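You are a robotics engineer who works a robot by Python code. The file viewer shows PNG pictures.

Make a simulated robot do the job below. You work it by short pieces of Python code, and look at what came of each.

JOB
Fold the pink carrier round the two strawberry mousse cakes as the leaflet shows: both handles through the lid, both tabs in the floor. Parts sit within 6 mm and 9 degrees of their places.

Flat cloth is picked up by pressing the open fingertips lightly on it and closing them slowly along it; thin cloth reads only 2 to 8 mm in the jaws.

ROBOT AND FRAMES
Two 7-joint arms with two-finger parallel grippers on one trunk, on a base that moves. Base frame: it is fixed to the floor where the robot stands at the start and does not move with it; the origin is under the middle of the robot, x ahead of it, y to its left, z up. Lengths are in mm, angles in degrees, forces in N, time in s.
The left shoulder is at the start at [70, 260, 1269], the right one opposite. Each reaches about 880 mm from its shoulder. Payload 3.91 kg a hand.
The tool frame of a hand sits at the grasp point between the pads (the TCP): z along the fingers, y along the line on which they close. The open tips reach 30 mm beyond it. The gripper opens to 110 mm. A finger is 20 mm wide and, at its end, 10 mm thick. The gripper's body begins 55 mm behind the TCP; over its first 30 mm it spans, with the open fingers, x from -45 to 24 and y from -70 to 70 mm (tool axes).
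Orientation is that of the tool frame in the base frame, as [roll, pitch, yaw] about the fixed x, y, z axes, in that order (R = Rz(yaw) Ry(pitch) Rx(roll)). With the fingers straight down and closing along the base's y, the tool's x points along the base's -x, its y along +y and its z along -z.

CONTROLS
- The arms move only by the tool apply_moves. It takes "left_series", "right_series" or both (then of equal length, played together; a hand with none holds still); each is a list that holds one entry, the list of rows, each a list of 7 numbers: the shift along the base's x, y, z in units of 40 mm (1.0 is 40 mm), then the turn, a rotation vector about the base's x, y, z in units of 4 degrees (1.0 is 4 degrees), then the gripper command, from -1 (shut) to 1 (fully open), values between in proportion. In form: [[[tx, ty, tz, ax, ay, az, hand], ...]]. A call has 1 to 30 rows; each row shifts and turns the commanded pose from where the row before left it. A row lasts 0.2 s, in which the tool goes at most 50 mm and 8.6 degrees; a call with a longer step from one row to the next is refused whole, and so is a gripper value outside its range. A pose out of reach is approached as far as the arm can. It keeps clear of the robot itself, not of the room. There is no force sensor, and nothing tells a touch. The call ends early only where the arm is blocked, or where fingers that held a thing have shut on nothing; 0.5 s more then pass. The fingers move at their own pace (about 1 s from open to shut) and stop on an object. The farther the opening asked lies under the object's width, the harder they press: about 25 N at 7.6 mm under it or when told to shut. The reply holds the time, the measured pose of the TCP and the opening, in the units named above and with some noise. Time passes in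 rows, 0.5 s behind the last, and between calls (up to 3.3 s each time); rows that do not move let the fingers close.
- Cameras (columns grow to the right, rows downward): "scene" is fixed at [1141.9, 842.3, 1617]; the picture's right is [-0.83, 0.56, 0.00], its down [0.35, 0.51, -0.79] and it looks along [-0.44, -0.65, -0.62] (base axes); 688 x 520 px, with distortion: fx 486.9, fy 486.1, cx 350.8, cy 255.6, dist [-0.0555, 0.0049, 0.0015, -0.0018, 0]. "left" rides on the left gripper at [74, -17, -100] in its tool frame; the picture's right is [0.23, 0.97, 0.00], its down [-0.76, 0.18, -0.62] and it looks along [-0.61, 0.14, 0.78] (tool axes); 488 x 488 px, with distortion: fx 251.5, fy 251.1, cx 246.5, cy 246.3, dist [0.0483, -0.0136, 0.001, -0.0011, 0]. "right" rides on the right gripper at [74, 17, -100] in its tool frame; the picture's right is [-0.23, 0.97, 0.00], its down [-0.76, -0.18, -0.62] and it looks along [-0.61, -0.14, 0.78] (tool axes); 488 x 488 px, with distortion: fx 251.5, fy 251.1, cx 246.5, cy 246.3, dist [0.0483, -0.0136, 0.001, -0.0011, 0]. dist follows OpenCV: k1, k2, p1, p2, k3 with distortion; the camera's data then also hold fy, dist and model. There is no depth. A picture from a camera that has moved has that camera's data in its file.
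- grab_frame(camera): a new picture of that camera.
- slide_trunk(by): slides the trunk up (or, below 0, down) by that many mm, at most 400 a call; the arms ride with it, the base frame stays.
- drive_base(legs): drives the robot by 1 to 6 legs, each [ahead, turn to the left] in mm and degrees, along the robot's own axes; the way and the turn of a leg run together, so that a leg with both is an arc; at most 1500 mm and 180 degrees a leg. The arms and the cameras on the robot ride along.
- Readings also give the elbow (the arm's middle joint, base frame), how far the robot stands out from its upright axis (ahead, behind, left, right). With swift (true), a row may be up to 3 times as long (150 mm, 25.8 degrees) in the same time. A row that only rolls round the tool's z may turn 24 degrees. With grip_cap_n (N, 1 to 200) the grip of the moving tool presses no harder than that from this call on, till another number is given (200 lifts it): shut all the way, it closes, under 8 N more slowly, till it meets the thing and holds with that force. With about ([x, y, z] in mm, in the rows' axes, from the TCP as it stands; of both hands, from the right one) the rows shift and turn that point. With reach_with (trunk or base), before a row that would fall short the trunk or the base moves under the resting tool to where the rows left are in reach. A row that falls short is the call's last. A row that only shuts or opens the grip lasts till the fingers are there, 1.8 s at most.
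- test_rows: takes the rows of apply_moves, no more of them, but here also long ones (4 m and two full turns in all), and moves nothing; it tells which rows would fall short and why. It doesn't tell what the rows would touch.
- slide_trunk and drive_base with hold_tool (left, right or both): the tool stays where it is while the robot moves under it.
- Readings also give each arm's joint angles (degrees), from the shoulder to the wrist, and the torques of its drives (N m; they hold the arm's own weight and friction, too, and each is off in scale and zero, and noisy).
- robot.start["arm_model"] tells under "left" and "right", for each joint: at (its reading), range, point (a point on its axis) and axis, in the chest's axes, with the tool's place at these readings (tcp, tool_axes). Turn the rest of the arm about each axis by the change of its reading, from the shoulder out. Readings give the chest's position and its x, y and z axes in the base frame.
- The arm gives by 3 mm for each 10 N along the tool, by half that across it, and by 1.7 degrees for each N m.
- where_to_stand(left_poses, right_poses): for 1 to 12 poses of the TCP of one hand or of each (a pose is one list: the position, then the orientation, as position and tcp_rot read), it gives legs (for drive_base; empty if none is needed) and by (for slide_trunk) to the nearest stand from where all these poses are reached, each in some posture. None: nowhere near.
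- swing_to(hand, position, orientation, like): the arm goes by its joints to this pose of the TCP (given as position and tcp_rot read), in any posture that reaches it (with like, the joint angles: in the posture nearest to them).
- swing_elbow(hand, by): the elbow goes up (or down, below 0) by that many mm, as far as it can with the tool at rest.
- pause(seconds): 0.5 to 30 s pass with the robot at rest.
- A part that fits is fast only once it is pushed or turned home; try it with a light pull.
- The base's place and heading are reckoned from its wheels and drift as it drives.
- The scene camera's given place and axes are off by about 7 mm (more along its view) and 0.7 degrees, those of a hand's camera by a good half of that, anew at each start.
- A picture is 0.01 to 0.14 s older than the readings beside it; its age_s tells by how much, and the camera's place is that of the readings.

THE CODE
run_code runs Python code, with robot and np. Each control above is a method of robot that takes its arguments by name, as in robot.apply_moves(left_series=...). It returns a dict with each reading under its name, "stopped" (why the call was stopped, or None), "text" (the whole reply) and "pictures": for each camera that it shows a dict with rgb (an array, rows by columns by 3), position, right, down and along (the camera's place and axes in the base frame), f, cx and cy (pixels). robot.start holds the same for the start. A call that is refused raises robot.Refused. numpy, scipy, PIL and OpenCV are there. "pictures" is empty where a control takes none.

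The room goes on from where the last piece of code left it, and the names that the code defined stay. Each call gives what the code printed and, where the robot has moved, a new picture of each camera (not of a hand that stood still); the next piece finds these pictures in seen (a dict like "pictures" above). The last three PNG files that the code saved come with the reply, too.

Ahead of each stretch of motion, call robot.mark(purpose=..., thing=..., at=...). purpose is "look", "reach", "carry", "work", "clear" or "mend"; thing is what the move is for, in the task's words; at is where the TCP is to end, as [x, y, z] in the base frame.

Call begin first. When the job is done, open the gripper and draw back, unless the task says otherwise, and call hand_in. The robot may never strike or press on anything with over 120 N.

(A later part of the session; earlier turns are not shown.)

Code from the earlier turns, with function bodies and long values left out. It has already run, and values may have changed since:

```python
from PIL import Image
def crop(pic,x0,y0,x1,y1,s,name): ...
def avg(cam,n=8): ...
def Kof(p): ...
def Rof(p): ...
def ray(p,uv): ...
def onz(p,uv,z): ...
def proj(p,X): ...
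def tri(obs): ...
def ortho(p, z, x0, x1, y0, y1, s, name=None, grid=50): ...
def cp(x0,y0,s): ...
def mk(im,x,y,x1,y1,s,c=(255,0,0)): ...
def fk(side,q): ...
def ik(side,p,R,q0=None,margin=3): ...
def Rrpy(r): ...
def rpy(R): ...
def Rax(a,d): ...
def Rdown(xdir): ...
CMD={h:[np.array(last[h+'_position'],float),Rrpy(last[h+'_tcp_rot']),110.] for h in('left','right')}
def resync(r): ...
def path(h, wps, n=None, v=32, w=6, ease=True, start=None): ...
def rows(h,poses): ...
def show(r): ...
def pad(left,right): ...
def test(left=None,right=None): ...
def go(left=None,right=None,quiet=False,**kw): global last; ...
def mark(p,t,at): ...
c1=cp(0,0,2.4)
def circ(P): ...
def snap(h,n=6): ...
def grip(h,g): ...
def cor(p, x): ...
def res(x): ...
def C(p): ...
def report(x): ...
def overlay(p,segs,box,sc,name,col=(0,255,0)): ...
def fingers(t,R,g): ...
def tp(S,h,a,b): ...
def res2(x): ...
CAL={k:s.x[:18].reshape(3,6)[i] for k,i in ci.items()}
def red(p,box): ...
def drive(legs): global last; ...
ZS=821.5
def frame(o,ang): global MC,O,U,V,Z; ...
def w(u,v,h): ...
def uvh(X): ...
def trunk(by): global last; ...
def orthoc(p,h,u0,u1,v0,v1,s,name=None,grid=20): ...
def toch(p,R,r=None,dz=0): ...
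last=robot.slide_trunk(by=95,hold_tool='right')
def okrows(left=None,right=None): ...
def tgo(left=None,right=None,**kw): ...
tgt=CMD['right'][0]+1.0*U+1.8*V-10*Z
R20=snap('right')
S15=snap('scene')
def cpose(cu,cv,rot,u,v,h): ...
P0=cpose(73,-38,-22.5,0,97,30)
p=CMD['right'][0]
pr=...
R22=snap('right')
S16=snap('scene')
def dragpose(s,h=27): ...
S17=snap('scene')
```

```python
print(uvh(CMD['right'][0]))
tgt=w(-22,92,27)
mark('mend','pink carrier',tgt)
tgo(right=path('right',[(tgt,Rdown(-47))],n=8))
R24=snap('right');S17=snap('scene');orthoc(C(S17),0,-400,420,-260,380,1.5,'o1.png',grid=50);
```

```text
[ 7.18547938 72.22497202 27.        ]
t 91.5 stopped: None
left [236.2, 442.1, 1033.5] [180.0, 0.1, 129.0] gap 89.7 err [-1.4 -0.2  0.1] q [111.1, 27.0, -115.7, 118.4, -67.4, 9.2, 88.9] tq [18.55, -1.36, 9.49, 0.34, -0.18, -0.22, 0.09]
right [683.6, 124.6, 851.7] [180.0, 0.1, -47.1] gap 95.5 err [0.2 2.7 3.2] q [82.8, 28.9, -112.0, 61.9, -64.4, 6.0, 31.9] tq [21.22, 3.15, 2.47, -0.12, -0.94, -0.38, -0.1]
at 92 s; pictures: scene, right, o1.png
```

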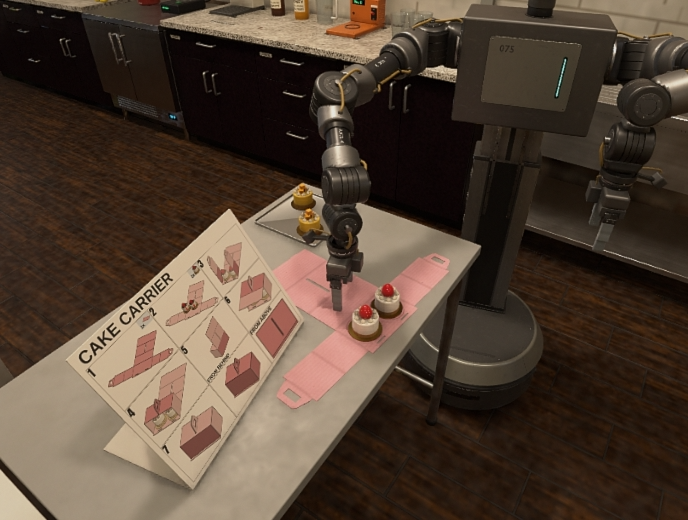

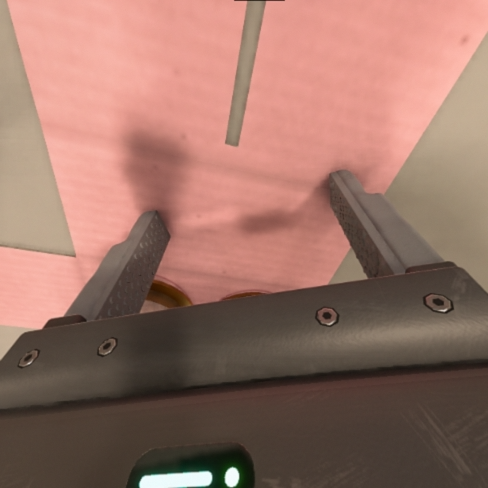

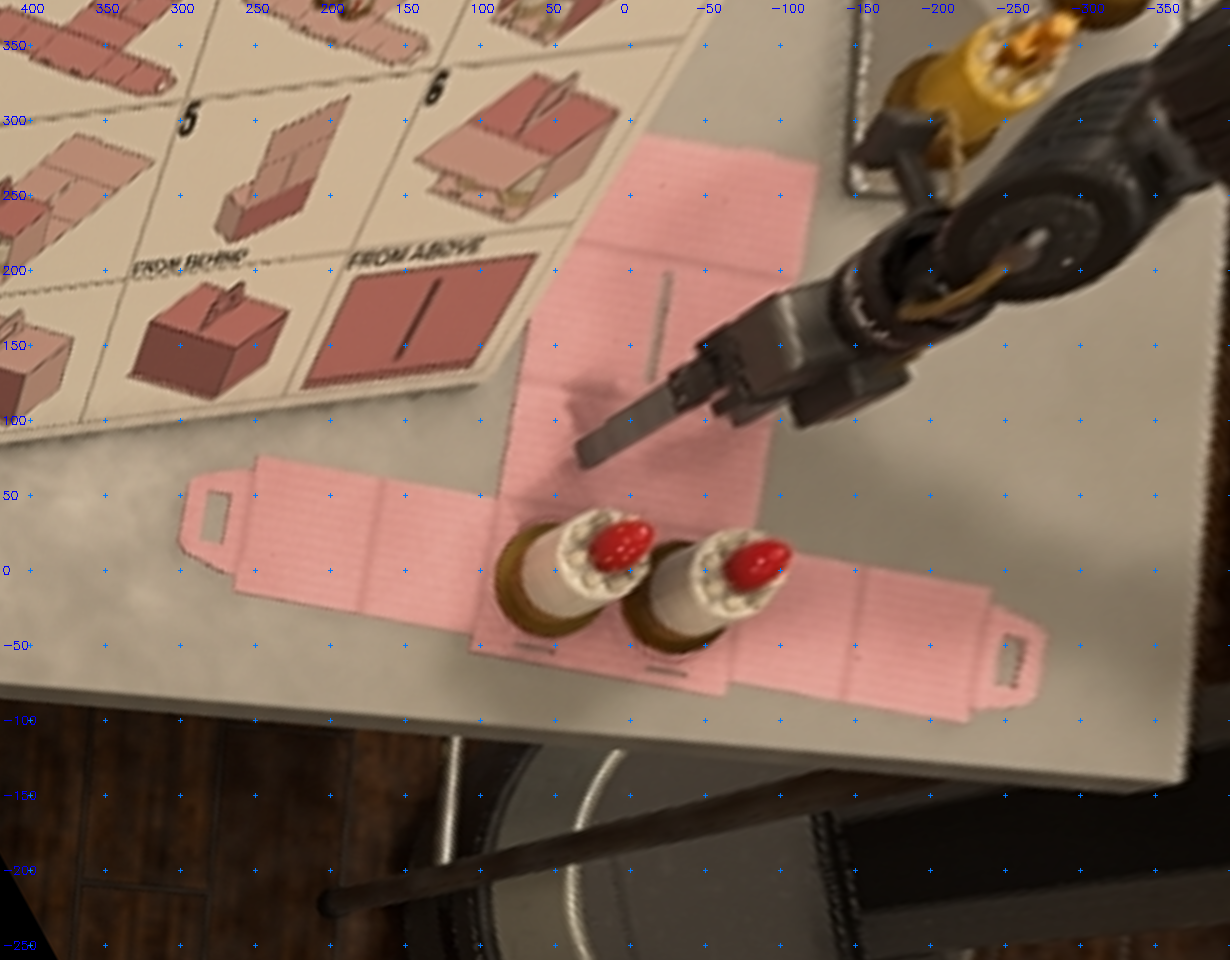

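```python
tgt=w(-50,102,27)
mark('mend','pink carrier',tgt)
pr=path('right',[(tgt,Rdown(-35))],n=7)
park=Rax(Z,39.1)@np.array([440,-270,960.])
tgo(right=pr)
mark('clear','pink carrier',park)
tgo(right=path('right',[(tgt+[0,0,30],),(tgt+[-20,-15,95],),(park,Rdown(-50.9),86)],v=32))
R25=snap('right');S18=snap('scene');orthoc(C(S18),0,-400,420,-260,380,1.8,'o1.png',grid=50);
```

```text
t 93.2 stopped: None
left [236.3, 442.1, 1033.5] [180.0, 0.1, 129.0] gap 89.7 err [-1.3 -0.2  0.1] q [111.1, 27.0, -115.7, 118.4, -67.4, 9.2, 88.9] tq [18.64, -1.34, 9.46, 0.33, -0.18, -0.22, 0.07]
right [665.3, 103.1, 852.2] [-180.0, -0.1, -35.1] gap 95.3 err [2.3 2.8 3.7] q [83.8, 33.5, -113.0, 72.6, -63.2, 2.7, 25.0] tq [19.06, 2.43, 3.63, 0.84, -0.83, 0.22, -0.3]
t 95.5 stopped: None
left [237.4, 440.6, 1033.2] [180.0, 0.1, 129.0] gap 89.7 err [-0.2 -1.7 -0.2] q [111.0, 27.0, -115.7, 118.3, -67.3, 9.2, 88.9] tq [19.03, -0.92, 9.61, 0.39, -0.15, -0.24, 0.06]
right [513.0, 69.7, 959.9] [-179.8, -0.4, -50.6] gap 86.4 err [ 1.3  1.7 -0.1] q [98.5, 39.6, -113.5, 120.6, -71.5, -3.6, 78.8] tq [22.03, -0.73, 7.41, -0.01, -0.12, 0.03, -0.1]
at 96 s; pictures: scene, right, o1.png
```

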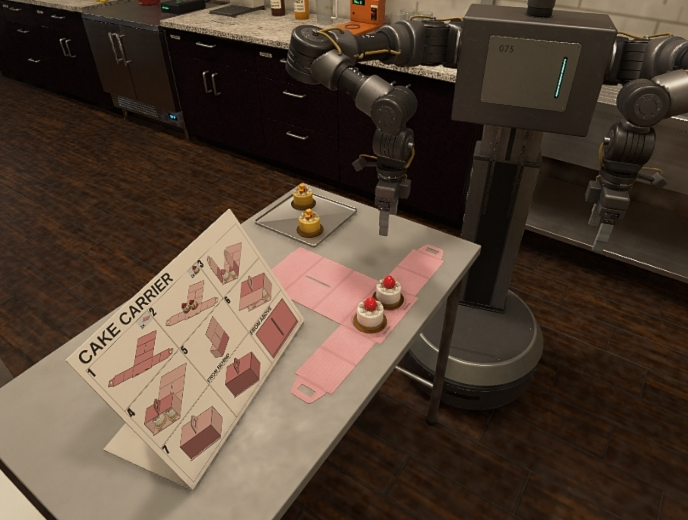

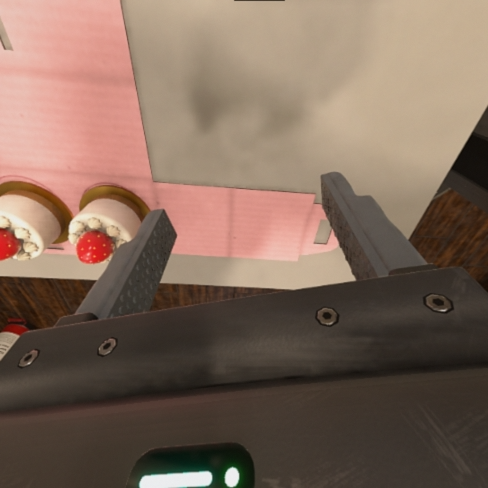

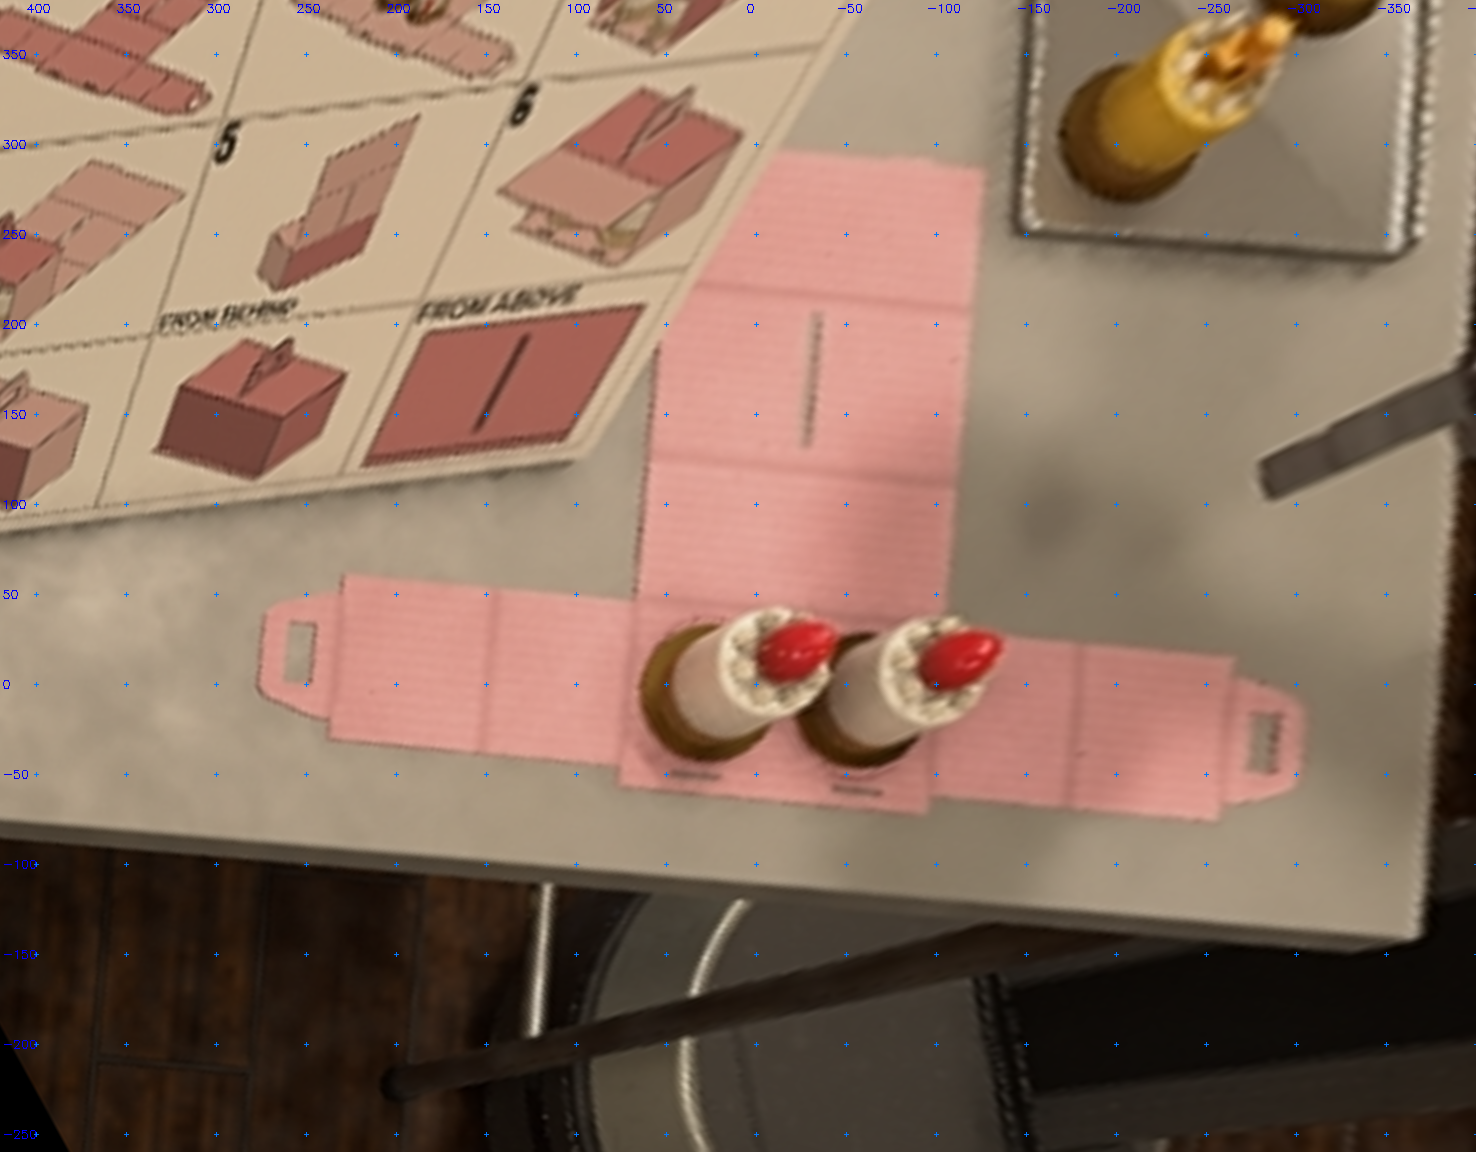

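```python
L8=snap('left')
for uv in[(202,135),(370,232),(478,293),(308,293)]: print(onz(C(L8),uv,0).round())
Lg=C(L8);Lg['rgb']=(255*(L8['rgb']/255.)**0.5).astype(np.uint8)
ortho(Lg,0,-800,1400,-400,1800,0.4,'o1.png',grid=200);crop(Lg,0,0,488,488,2,'l.png')
T=np.array([465.6,648]);h0=122;Rr=350
c=Rr*np.array([np.cos(np.radians(h0-90)),np.sin(np.radians(h0-90))]);d=T-c;D=np.linalg.norm(d)
b=np.degrees(np.arctan2(d[1],d[0])+np.arccos(Rr/D));h1=b-90
legs=[[0,h0-39.1],[float(np.radians(h0-h1)*Rr),float(h1-h0)],[float(np.sqrt(D*D-Rr*Rr)),0],[0,float(-67.5-h1)]];print(c,legs)
```

```text
[313. 155.   0.]
[1243.  531.    0.]
[2154.  898.    0.]
[1486.   13.    0.]
[296.81683365 185.47174248] [[0, 82.9], [594.693355898523, -97.35262684987649], [346.2948833646202, 0], [0, -92.14737315012351]]
at 96 s; pictures: o1.png, l.png
```

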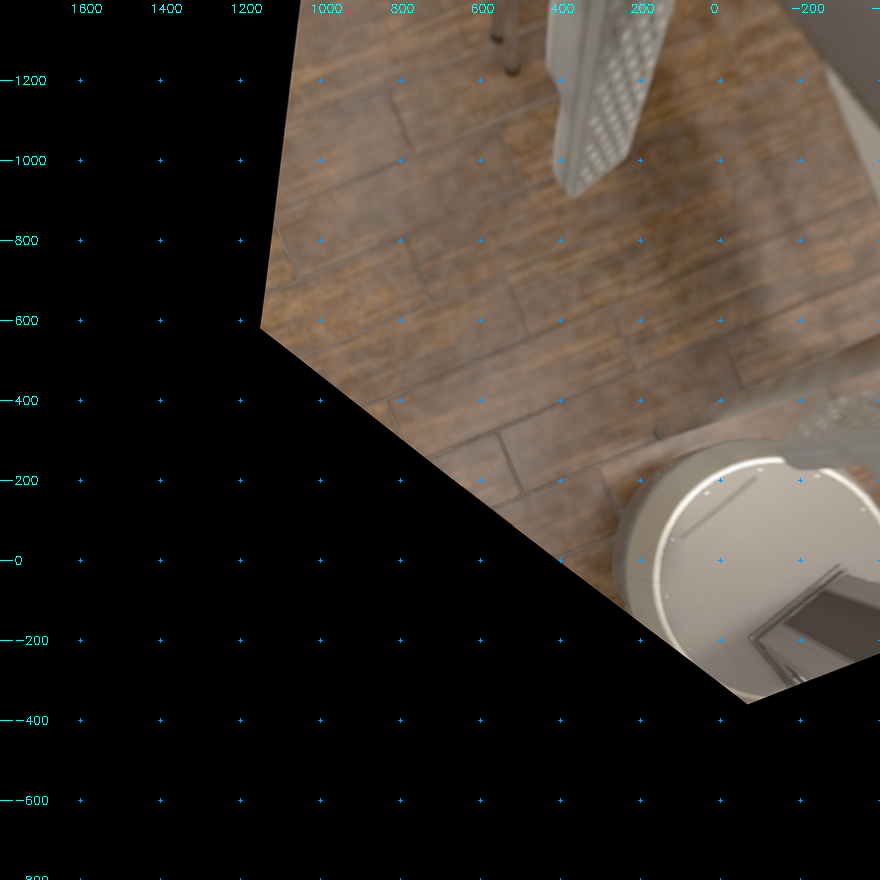

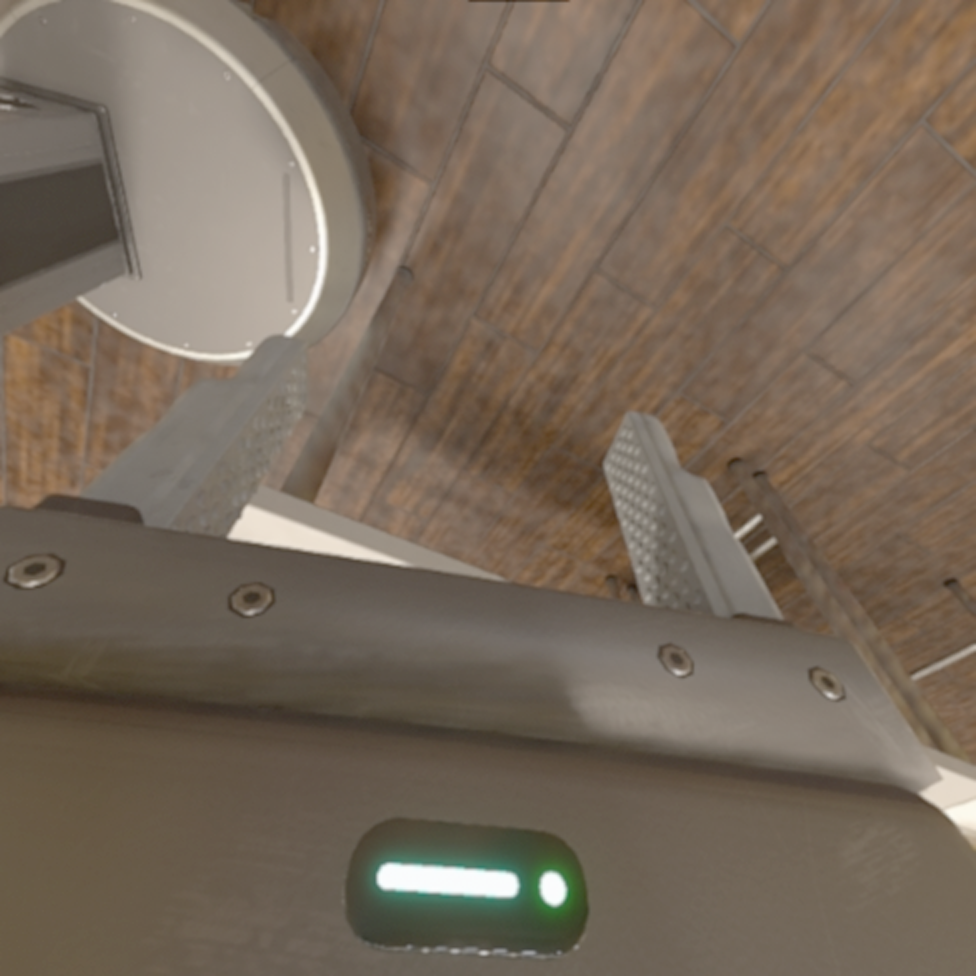

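```python
mark('reach','carrier handles',[400,112,960])
drive(legs)
L9=snap('left');R26=snap('right');S19=snap('scene');crop(L9,0,0,488,488,2.4,'l.png');crop(R26,0,0,488,488,2.4,'r.png')
```

```text
t 109.3 stopped: None
left [839.2, 310.4, 1033.9] [-179.9, 0.1, 23.8] gap 89.7 err [-2.1 -0.3  0.5] q [110.9, 27.0, -115.6, 118.3, -67.5, 9.1, 88.8] tq [18.15, -0.88, 9.37, 0.68, -0.13, -0.31, 0.02]
right [407.6, 140.7, 959.5] [179.7, 0.1, -156.1] gap 86.4 err [-1.4 -1.3 -0.5] q [98.3, 40.0, -113.2, 120.2, -71.4, -3.1, 78.5] tq [21.69, -0.81, 6.92, 0.12, -0.09, 0.04, -0.04]
[472.7, 658.0, -65.8] [475.4, 654.6, 1270.4]
at 109 s; pictures: scene, right, left, l.png, r.png
```

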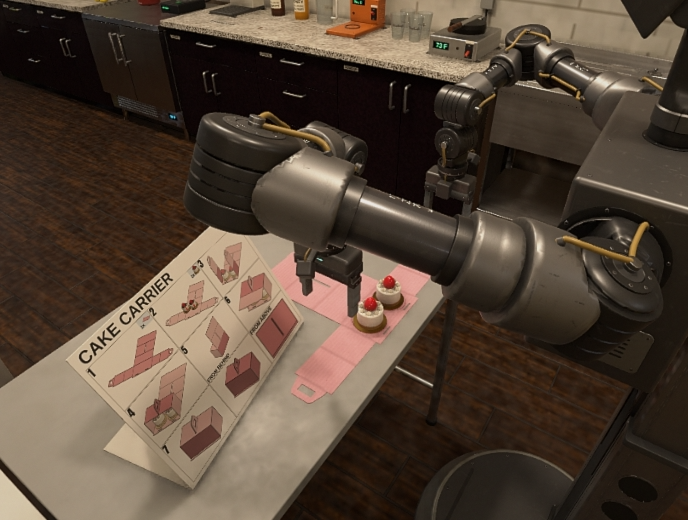

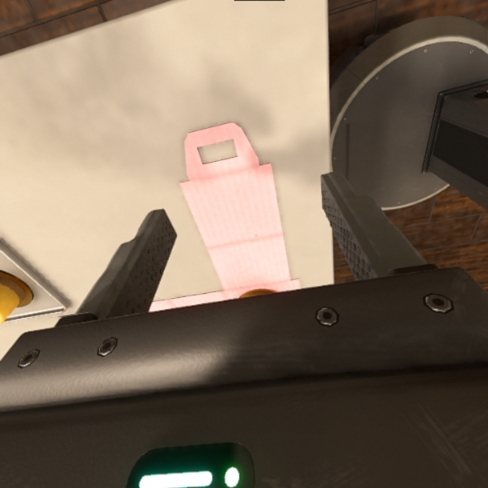

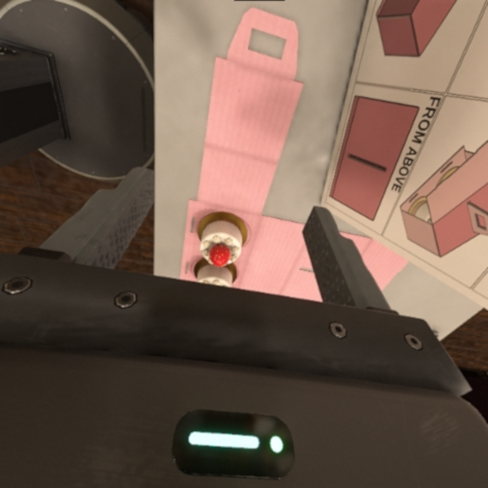

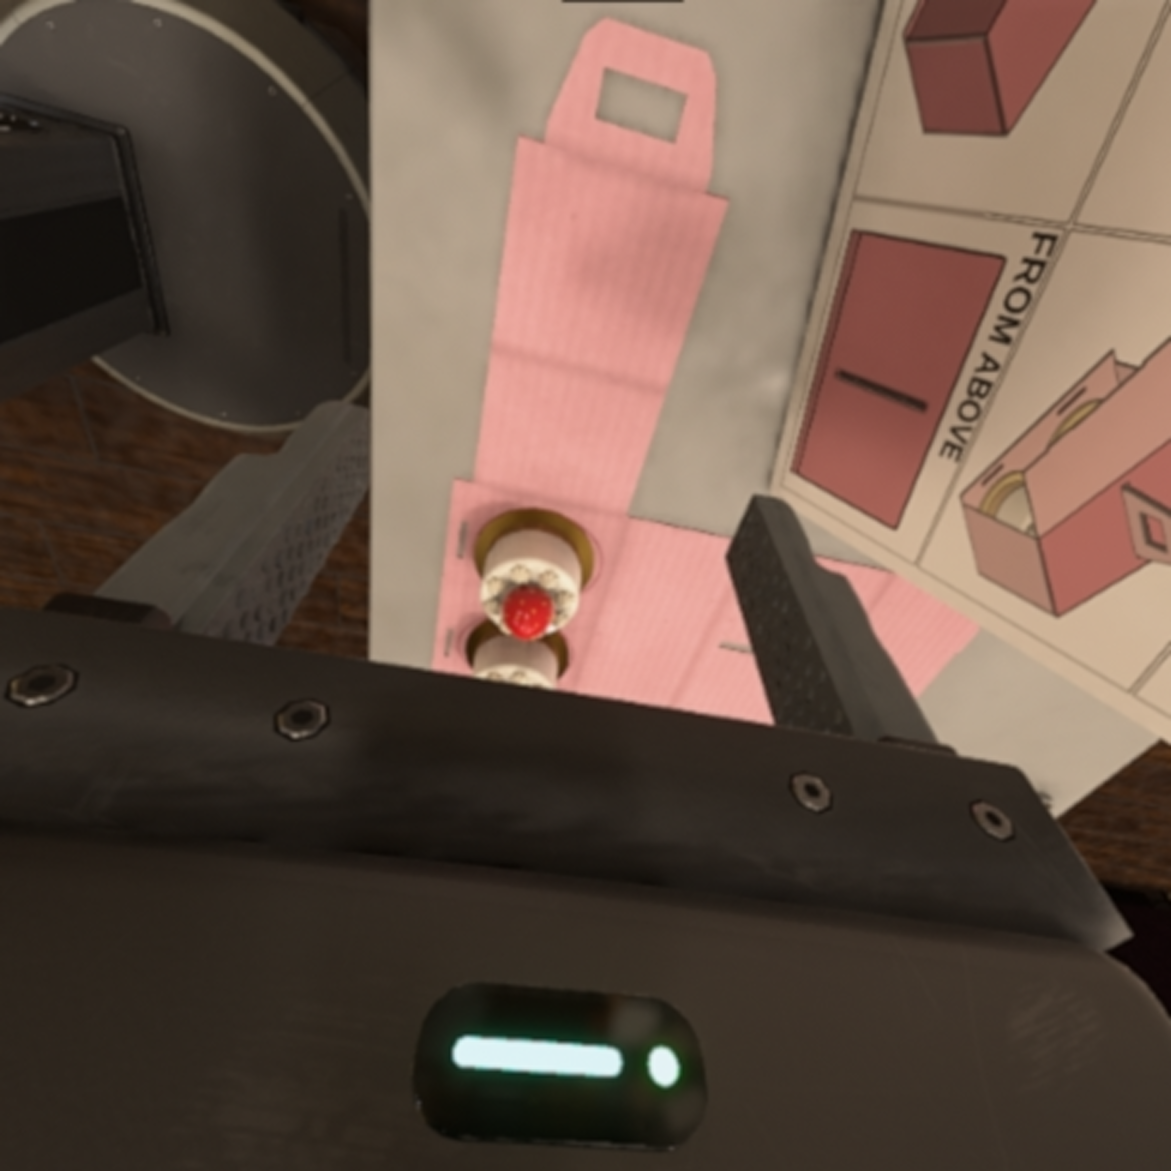

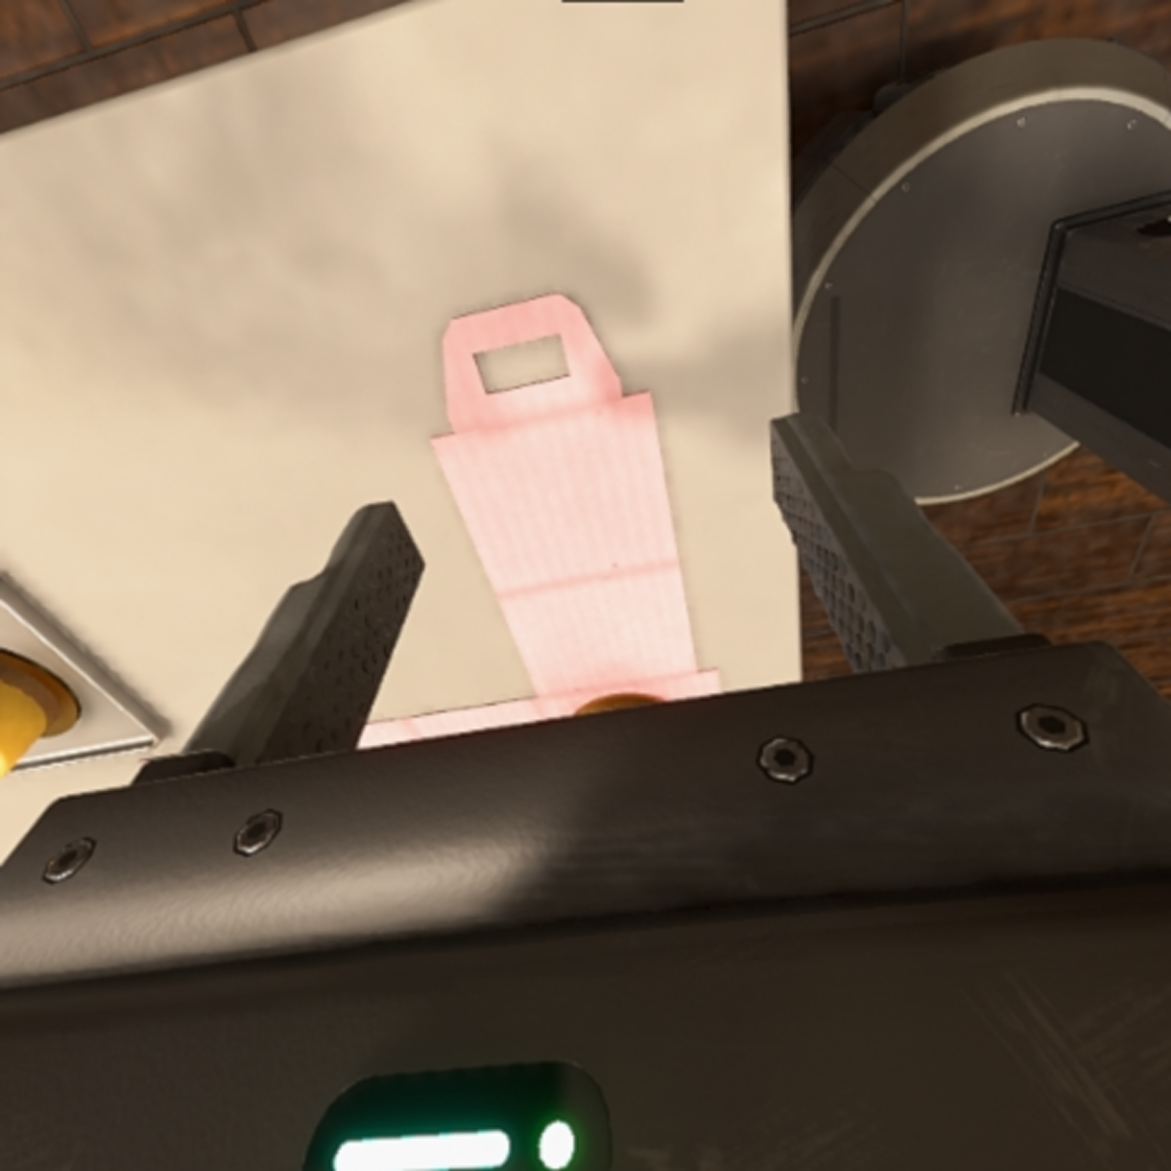

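```python
def fit2d(model,world):
    m=np.array(model,float)[:,:2]*[1,-1];x=np.array(world)[:,:2];mm,xm=m.mean(0),x.mean(0)
    H=(m-mm).T@(x-xm);a=np.arctan2(H[0,1]-H[1,0],H[0,0]+H[1,1]);Q=np.array([[np.cos(a),-np.sin(a)],[np.sin(a),np.cos(a)]])
    o=xm-Q@mm;return np.r_[o,ZS],np.degrees(a),(m@Q.T+o-x)
ml=[((249.3,-46),(519,137)),((249.3,46),(729,200)),((86.7,-57),(454,479)),((86.7,46),(629,516)),((279,-17),(604,67)),((279,17),(688,95)),((263,17),(675,143)),((263,-17),(594,117))]
mr=[((-249.3,-46),(650,392)),((-249.3,46),(431,438)),((-86.7,-57),(718,669)),((-86.7,46),(537,696)),((-279,-17),(560,335)),((-279,17),(473,354)),((-263,17),(486,394)),((-263,-17),(570,376))]
wl=[onz(C(L9),c1(*uv),ZS) for m,uv in ml];wr=[onz(C(R26),c1(*uv),ZS) for m,uv in mr]
# scene: from the top view of S18 (old frame)
sp=[((249.3,46),(344,574)),((249.3,-46),(328,738)),((-249.3,46),(1235,657)),((-249.3,-46),(1219,821)),((86.7,-57),(618,786)),((-86.7,-57),(928,815))]
ws=[w(420-x/1.8,380-y/1.8,0) for m,(x,y) in sp]
Os,As,e=fit2d([m for m,_ in sp],ws);print(Os,As,e.round(1).tolist())
On,An,e=fit2d([m for m,_ in ml+mr],wl+wr);print(On,An,e.round(1).tolist())
frame(On,An);O1,ANG1=O.copy(),An
QS=Rax(Z,An-As);TS=On-QS@Os
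def C(p):
    q=cor(p,CAL[p.get('hand','scene')])
    if p.get('hand','scene')=='scene':
        q['position']=QS@q['position']+TS
        for k in('right','down','along'):q[k]=QS@q[k]
    return q
print([uvh(x).round(1).tolist() for x in wl]);print([uvh(x).round(1).tolist() for x in wr])
print('robot',uvh(last['chest position']),'hands',uvh(last['left_position']),uvh(last['right_position']))
print('leaflet corner',uvh(onz(C(L9),c1(770,492),ZS)),'tray',uvh(onz(C(R26),c1(160,741),828)))
```

```text
[644.74191113 214.11625229 821.5       ] 21.79692408278471 [[0.7, 0.2], [0.2, 0.5], [-0.6, -0.4], [-1.2, -0.1], [0.7, 0.0], [0.3, -0.2]]
[665.08569753 224.70495797 821.5       ] 23.408370949556215 [[1.1, 0.9], [0.9, -0.1], [0.9, 0.6], [-0.0, 1.8], [2.3, 0.7], [2.3, 0.7], [1.6, 0.3], [1.6, 0.2], [-0.9, -0.5], [0.0, -0.7], [-1.6, -1.6], [-1.4, 0.3], [-2.2, -0.8], [-1.6, -0.9], [-1.3, -0.4], [-1.6, -0.5]]
[[247.9, -45.6, 0.0], [248.5, 45.5, 0.0], [85.6, -56.8, 0.0], [86.0, 47.7, 0.0], [276.6, -17.3, 0.0], [276.6, 16.8, 0.0], [261.4, 16.7, 0.0], [261.4, -17.5, 0.0]]
[[-248.2, -46.1, 0.0], [-249.0, 45.3, 0.0], [-84.6, -57.9, 0.0], [-85.5, 46.8, 0.0], [-276.7, -16.9, 0.0], [-277.2, 16.8, 0.0], [-261.7, 17.1, 0.0], [-261.3, -16.8, 0.0]]
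robot [  -3.28436865 -469.87192291  448.9       ] hands [193.82919725  -9.4695748  212.4       ] [-269.66740247  -25.20336174  138.        ]
leaflet corner [121.26619791 122.97606681   0.        ] tray [-106.24572019  269.60297741    6.5       ]
at 109 s; pictures: none, as the robot has not moved
```

```python
SG={'left':1,'right':-1}
def Rend(h,lean=0):
    # fingers down, closing along v, camera outward; lean>0: the wrist leans outward
    s=SG[h];a=np.radians(lean);z=-(np.cos(a)*Z+np.sin(a)*s*U);x=np.cos(a)*s*U-np.sin(a)*Z
    return np.c_[x,np.cross(z,x),z]
def tip(h,u,v,hh,lean=0,g=None,depth=0):
    R=Rend(h,lean);return [w(SG[h]*u,v,hh)-(30-depth)*R[:,2],R,g]
CMD['left'][0]=np.array(last['left_position'],float);CMD['right'][0]=np.array(last['right_position'],float)
CMD['left'][1]=Rdown(23.9);CMD['right'][1]=Rdown(-156.0)
mark('reach','carrier handles',tip('left',262,0,-2)[0])
pl=path('left',[tip('left',258,-1,60,0,86),tip('left',262,0,6,0,86)],n=10)
pr=path('right',[tip('right',263,-1,50,0,86),tip('right',262,0,6,0,86)],n=10)
tgo(pl,pr)
def both(u0=200,u1=320,hh=0,s=6):
    global Lx,Rx,Sx
    Lx=snap('left');Rx=snap('right');Sx=snap('scene')
    Image.fromarray(np.hstack([orthoc(C(Lx),hh,u0,u1,-70,70,s,grid=10),orthoc(C(Rx),hh,-u1,-u0,-70,70,s,grid=10)])).save('o1.png')
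    for h in SG: print(h,'tip',uvh(np.array(last[h+'_position'])+30*Rrpy(last[h+'_tcp_rot'])[:,2]).round(1))
both()
```

```text
t 111.9 stopped: None
left [905.5, 329.5, 856.8] [-179.8, 0.2, 23.4] gap 86.4 err [-0.   0.7 -0.7] q [90.1, 32.6, -124.1, 104.4, -56.7, -7.8, 68.8] tq [19.44, 0.0, 9.03, 2.39, -0.19, -0.32, 0.11]
right [423.6, 121.2, 858.2] [179.8, 0.0, -156.6] gap 86.4 err [-1.   0.6  0.7] q [85.2, 35.4, -115.4, 104.8, -63.6, -10.6, 68.3] tq [23.2, 1.3, 6.85, 1.89, -0.04, 0.0, 0.02]
left tip [262.2  -0.8   5.3]
right tip [-262.7   -1.1    6.7]
at 112 s; pictures: scene, right, left, o1.png
```

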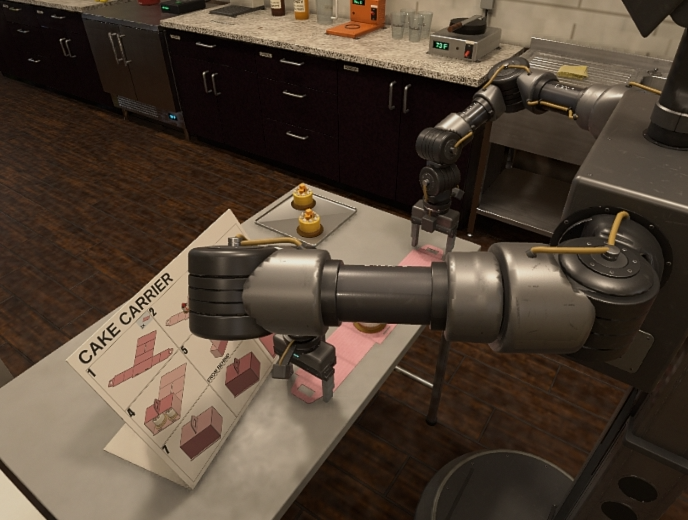

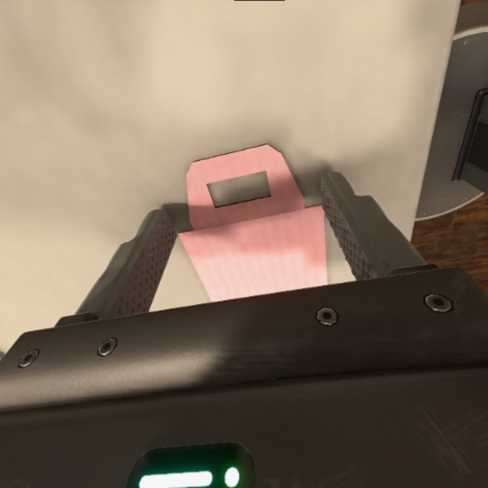

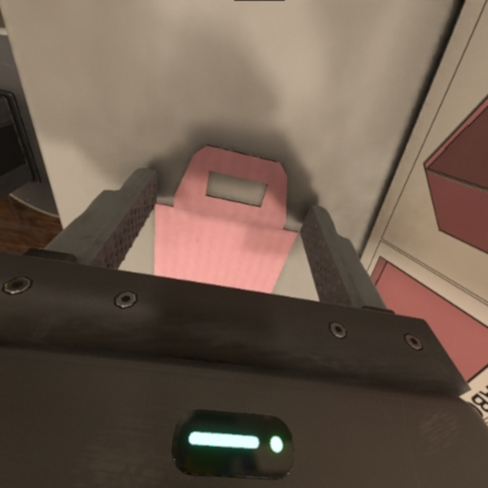

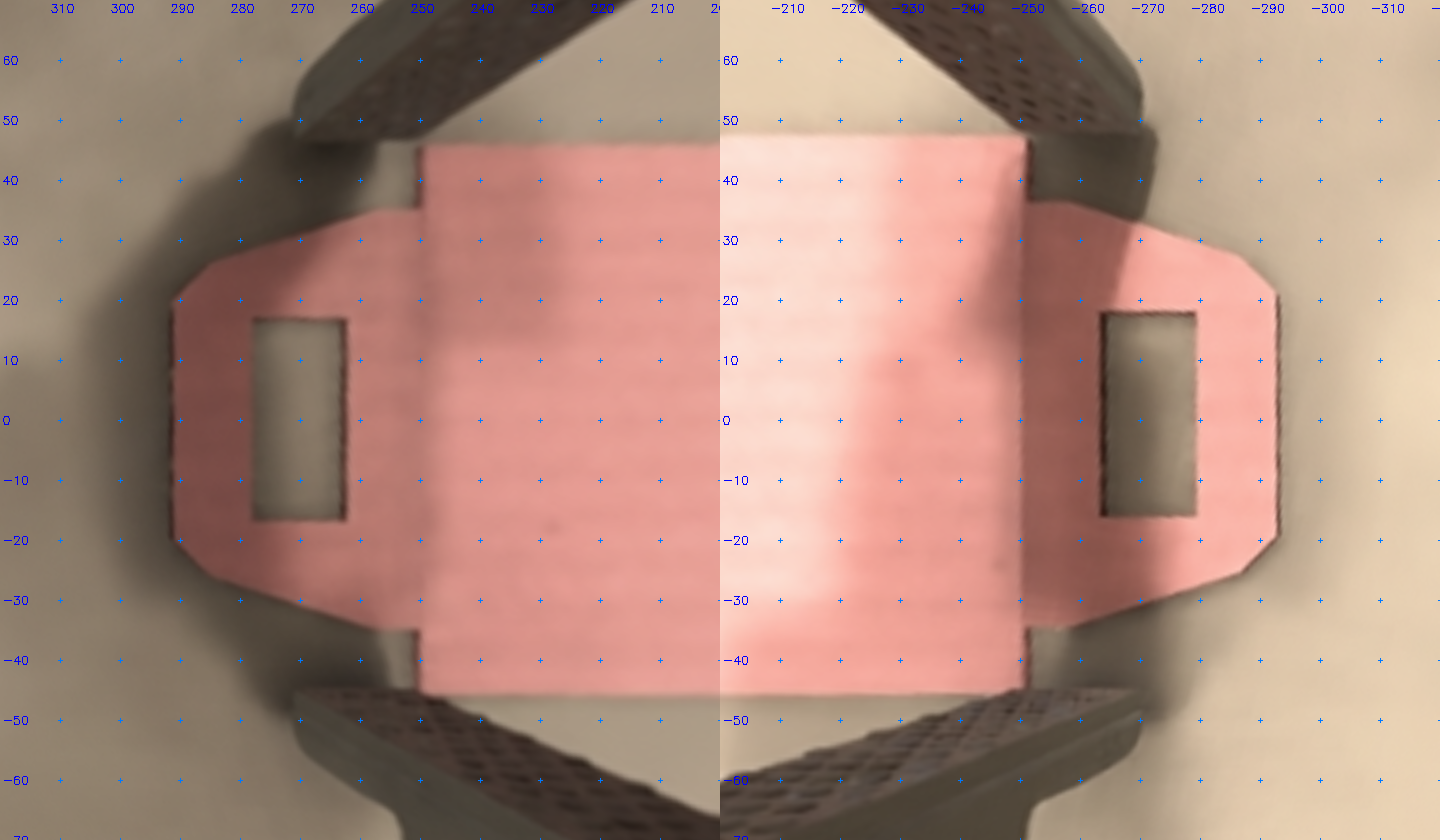

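```python
VO={'left':0.6,'right':1.5}
tgo(path('left',[tip('left',261,VO['left'],-2.4,0,78)],n=3),path('right',[tip('right',261.3,VO['right'],-2.4,0,78)],n=3),grip_cap_n=12)
both()
```

```text
t 112.9 stopped: None
left [904.0, 328.4, 850.2] [180.0, 0.0, 23.4] gap 78.3 err [-0.8  0.6  1.1] q [89.1, 32.2, -124.2, 103.3, -56.2, -8.3, 68.3] tq [18.22, -0.74, 8.23, 2.3, -0.08, -0.2, 0.09]
right [426.4, 120.7, 849.4] [180.0, 0.1, -156.7] gap 78.3 err [0.5 1.2 0.3] q [84.2, 35.0, -115.4, 103.6, -62.9, -11.1, 67.5] tq [22.39, 1.14, 6.24, 1.34, -0.05, 0.1, -0.03]
left tip [ 2.604e+02 -2.000e-01 -1.300e+00]
right tip [-260.3    0.6   -2.1]
at 113 s; pictures: scene, right, left, o1.png
```

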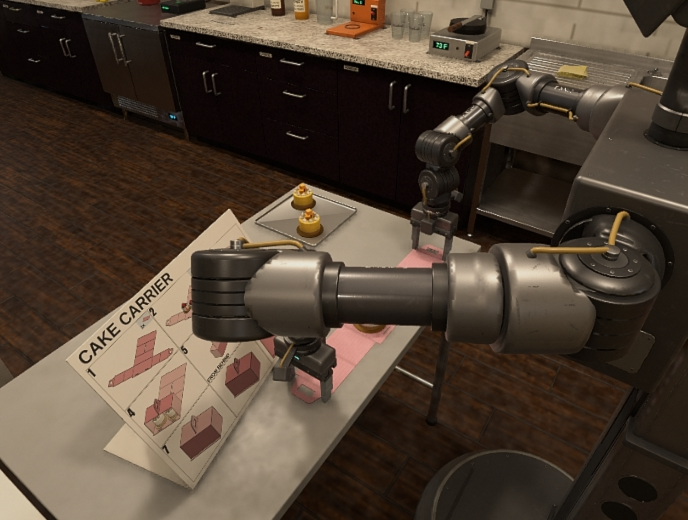

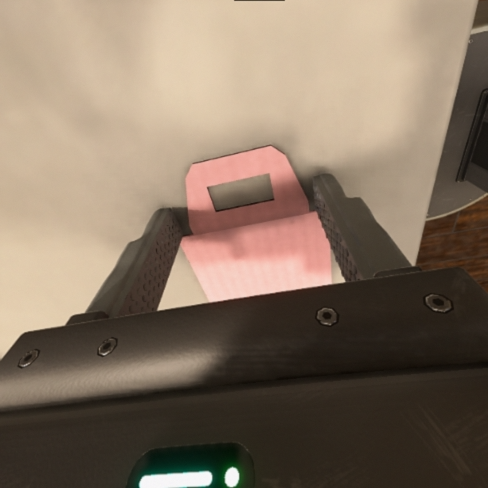

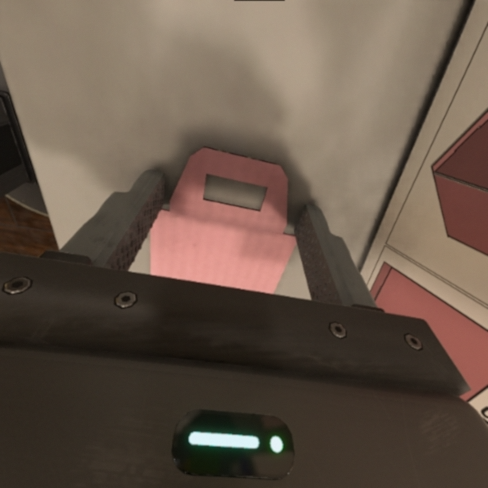

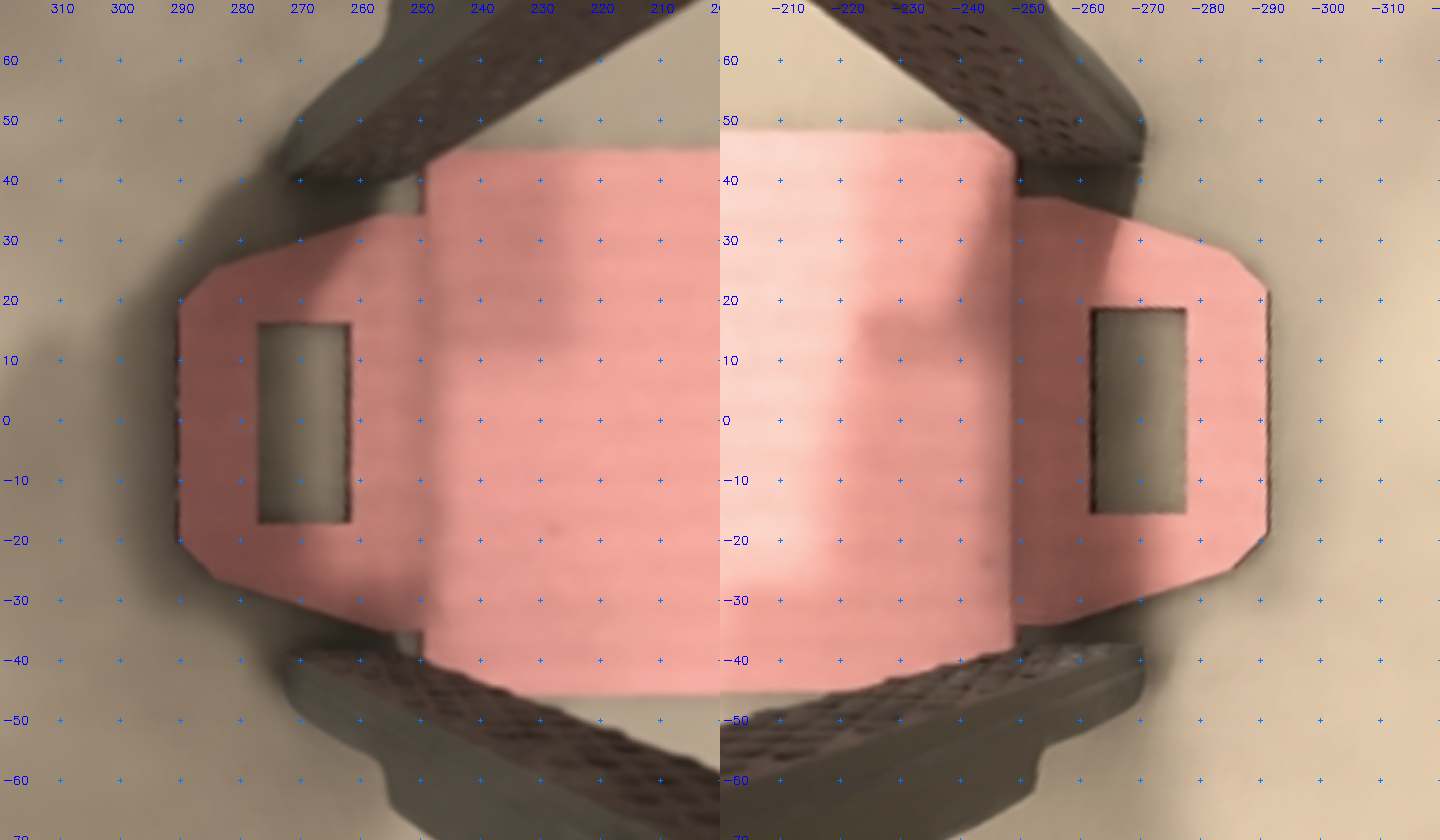

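```python
VO={'left':0.0,'right':1.0}
pl=[tip('left',261.3,VO['left'],-2.7,0,78),tip('left',261.3,VO['left'],-2.7,0,0)]
pr=[tip('right',261.8,VO['right'],-3.0,0,78),tip('right',261.8,VO['right'],-3.0,0,0)]
go(pl,pr,grip_cap_n=12)
both()
```

```text
t 114.2 stopped: None
left [904.4, 330.0, 851.1] [180.0, 0.0, 23.4] gap 69.1 err [-0.5  1.5  2.3] q [89.1, 32.3, -124.1, 103.6, -56.3, -8.4, 68.4] tq [17.75, -0.68, 8.35, 2.12, -0.13, -0.17, 0.05]
right [425.6, 121.5, 850.1] [180.0, 0.1, -156.7] gap 69.0 err [0.4 1.7 1.6] q [84.2, 35.1, -115.4, 103.9, -63.0, -11.3, 67.7] tq [22.02, 0.86, 6.28, 1.42, -0.06, -0.04, -0.13]
left tip [261.4  -1.6  -0.4]
right tip [-260.7   -0.4   -1.4]
at 114 s; pictures: scene, right, left, o1.png
```

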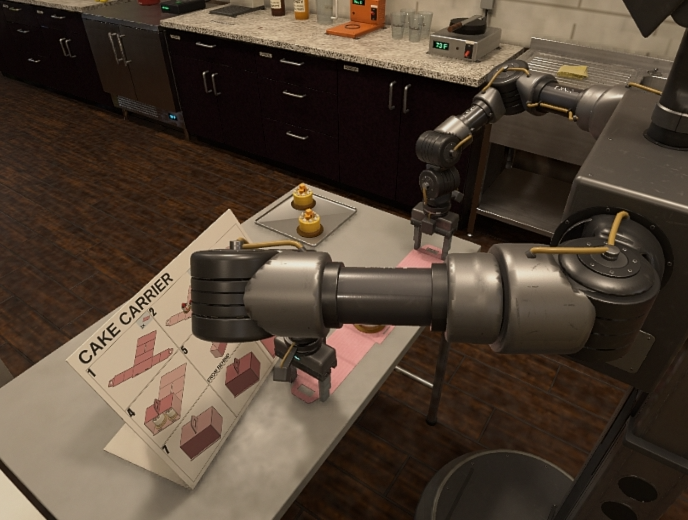

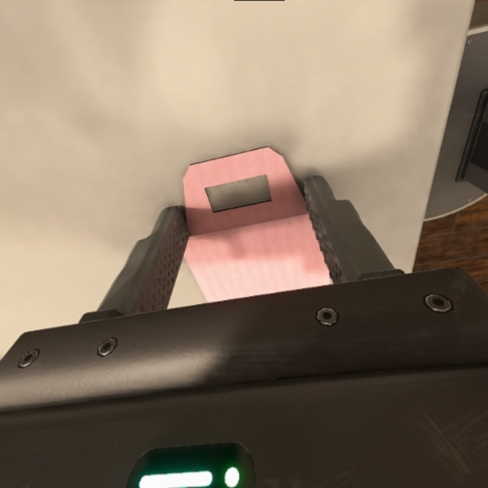

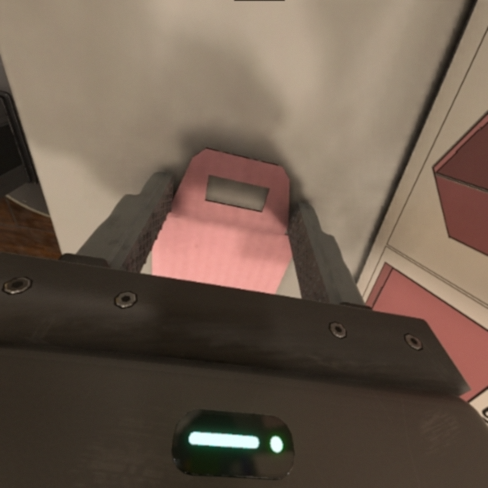

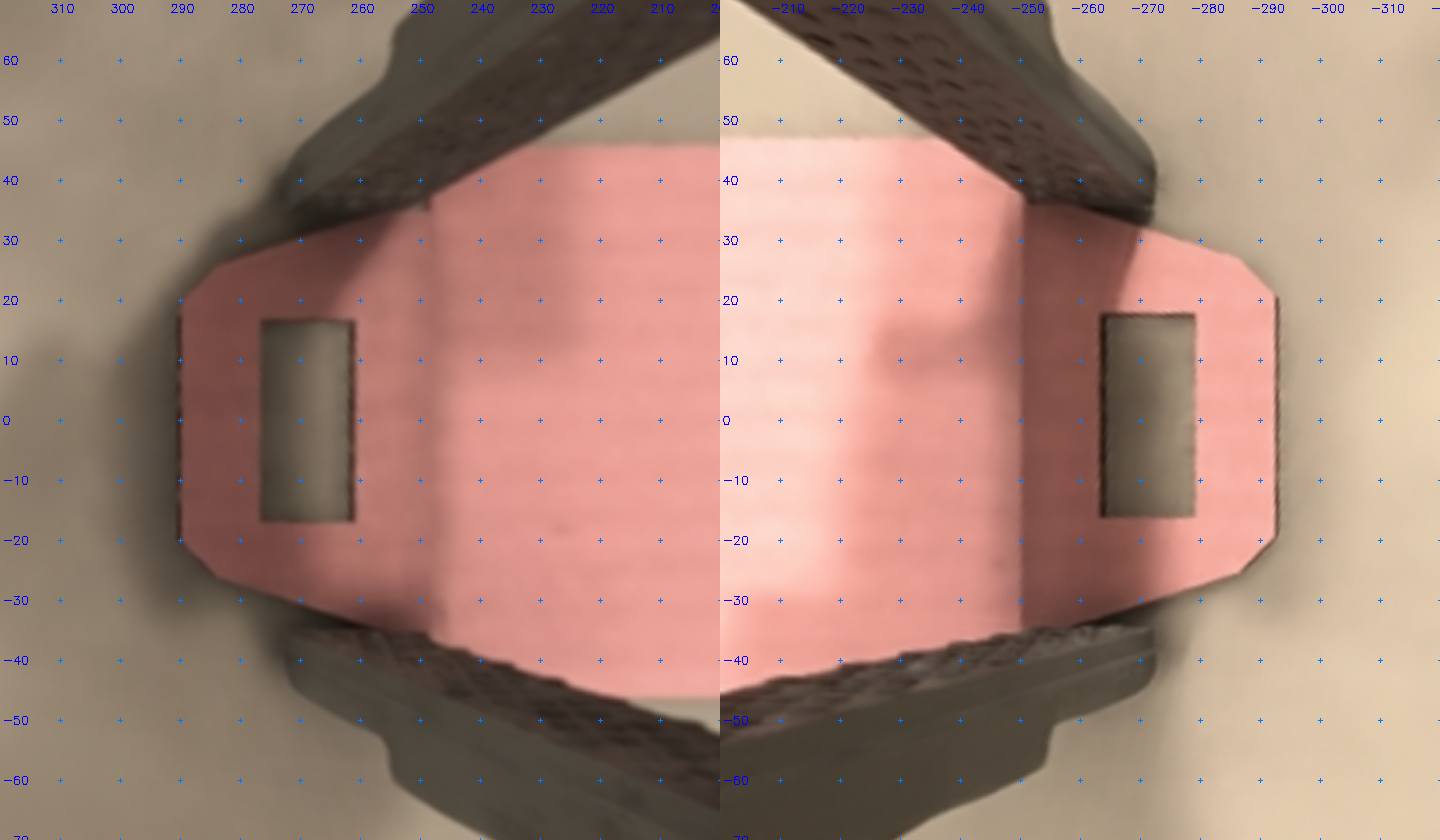

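```python
HW,TW,AF=76.6,86.0,86.7
def e2(d): return np.array([np.cos(np.radians(d)),np.sin(np.radians(d))])
def flap(h,al,be,ga,g=0):
    K=np.array([AF,-0.8])+HW*e2(al)+TW*e2(be)+(12.0 if h=='left' else 12.4)*e2(ga)-0.8*e2(ga+90)
    return tip(h,K[0],VO[h],K[1],-ga,g)
def endmodel(h,al,be,ga):
    s=SG[h];P=[np.array([AF,0.])]
    for L,a in((HW,al),(TW,be)):P.append(P[-1]+L*e2(a))
    W3=lambda p,v:w(s*p[0],v,p[1])
    out=[[W3(a,-46),W3(b,-46),W3(b,46),W3(a,46),W3(a,-46)] for a,b in zip(P,P[1:])]
    out.append([W3(P[2]+d*e2(ga),v) for d,v in[(0,-35),(8.5,-35),(35.5,-26),(42,-20),(42,20),(35.5,26),(8.5,35),(0,35)]])
    out.append([W3(P[2]+d*e2(ga),v) for d,v in[(13,-17),(28.5,-17),(28.5,17),(13,17),(13,-17)]])
    return out
mark('work','carrier end walls',flap('left',90,90,0)[0])
seq=[(3,3,2),(8,9,6),(13,17,10),(18,25,14),(22,31,17)]
tgo([flap('left',*a) for a in seq],[flap('right',*a) for a in seq])
def look(ml=None,mr=None,box=(60,40,430,330),sc=2.5):
    global Lx,Rx,Sx
    Lx=snap('left');Rx=snap('right');Sx=snap('scene')
    segs=(endmodel('left',*ml) if ml else [])+(endmodel('right',*mr) if mr else [])
    Image.fromarray(np.hstack([overlay(C(Lx),segs,box,sc,None),overlay(C(Rx),segs,box,sc,None)])).save('o1.png')
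    overlay(C(Sx),segs,(250,180,480,420),5,'s.png')
    for h in SG: print(h,'tip',uvh(np.array(last[h+'_position'])+30*Rrpy(last[h+'_tcp_rot'])[:,2]).round(1))
look(seq[-1],seq[-1])
```

```text
t 115.7 stopped: None
left [881.2, 317.7, 924.7] [179.8, -17.4, 23.5] gap 69.0 err [ 1.  -0.1 -0.4] q [98.9, 17.0, -125.3, 107.7, -73.7, -2.2, 87.5] tq [19.89, -0.58, 9.27, 1.26, -0.07, -0.5, 0.09]
right [450.1, 131.4, 926.5] [-179.9, -17.3, -156.9] gap 68.9 err [0.1 0.9 1.3] q [98.6, 17.6, -124.4, 108.3, -74.6, -2.1, 89.1] tq [23.76, -0.53, 6.31, -0.15, -0.13, -0.12, -0.28]
left tip [244.2   0.6  74.6]
right tip [-2.433e+02  2.000e-01  7.640e+01]
at 116 s; pictures: scene, right, left, o1.png, s.png
```

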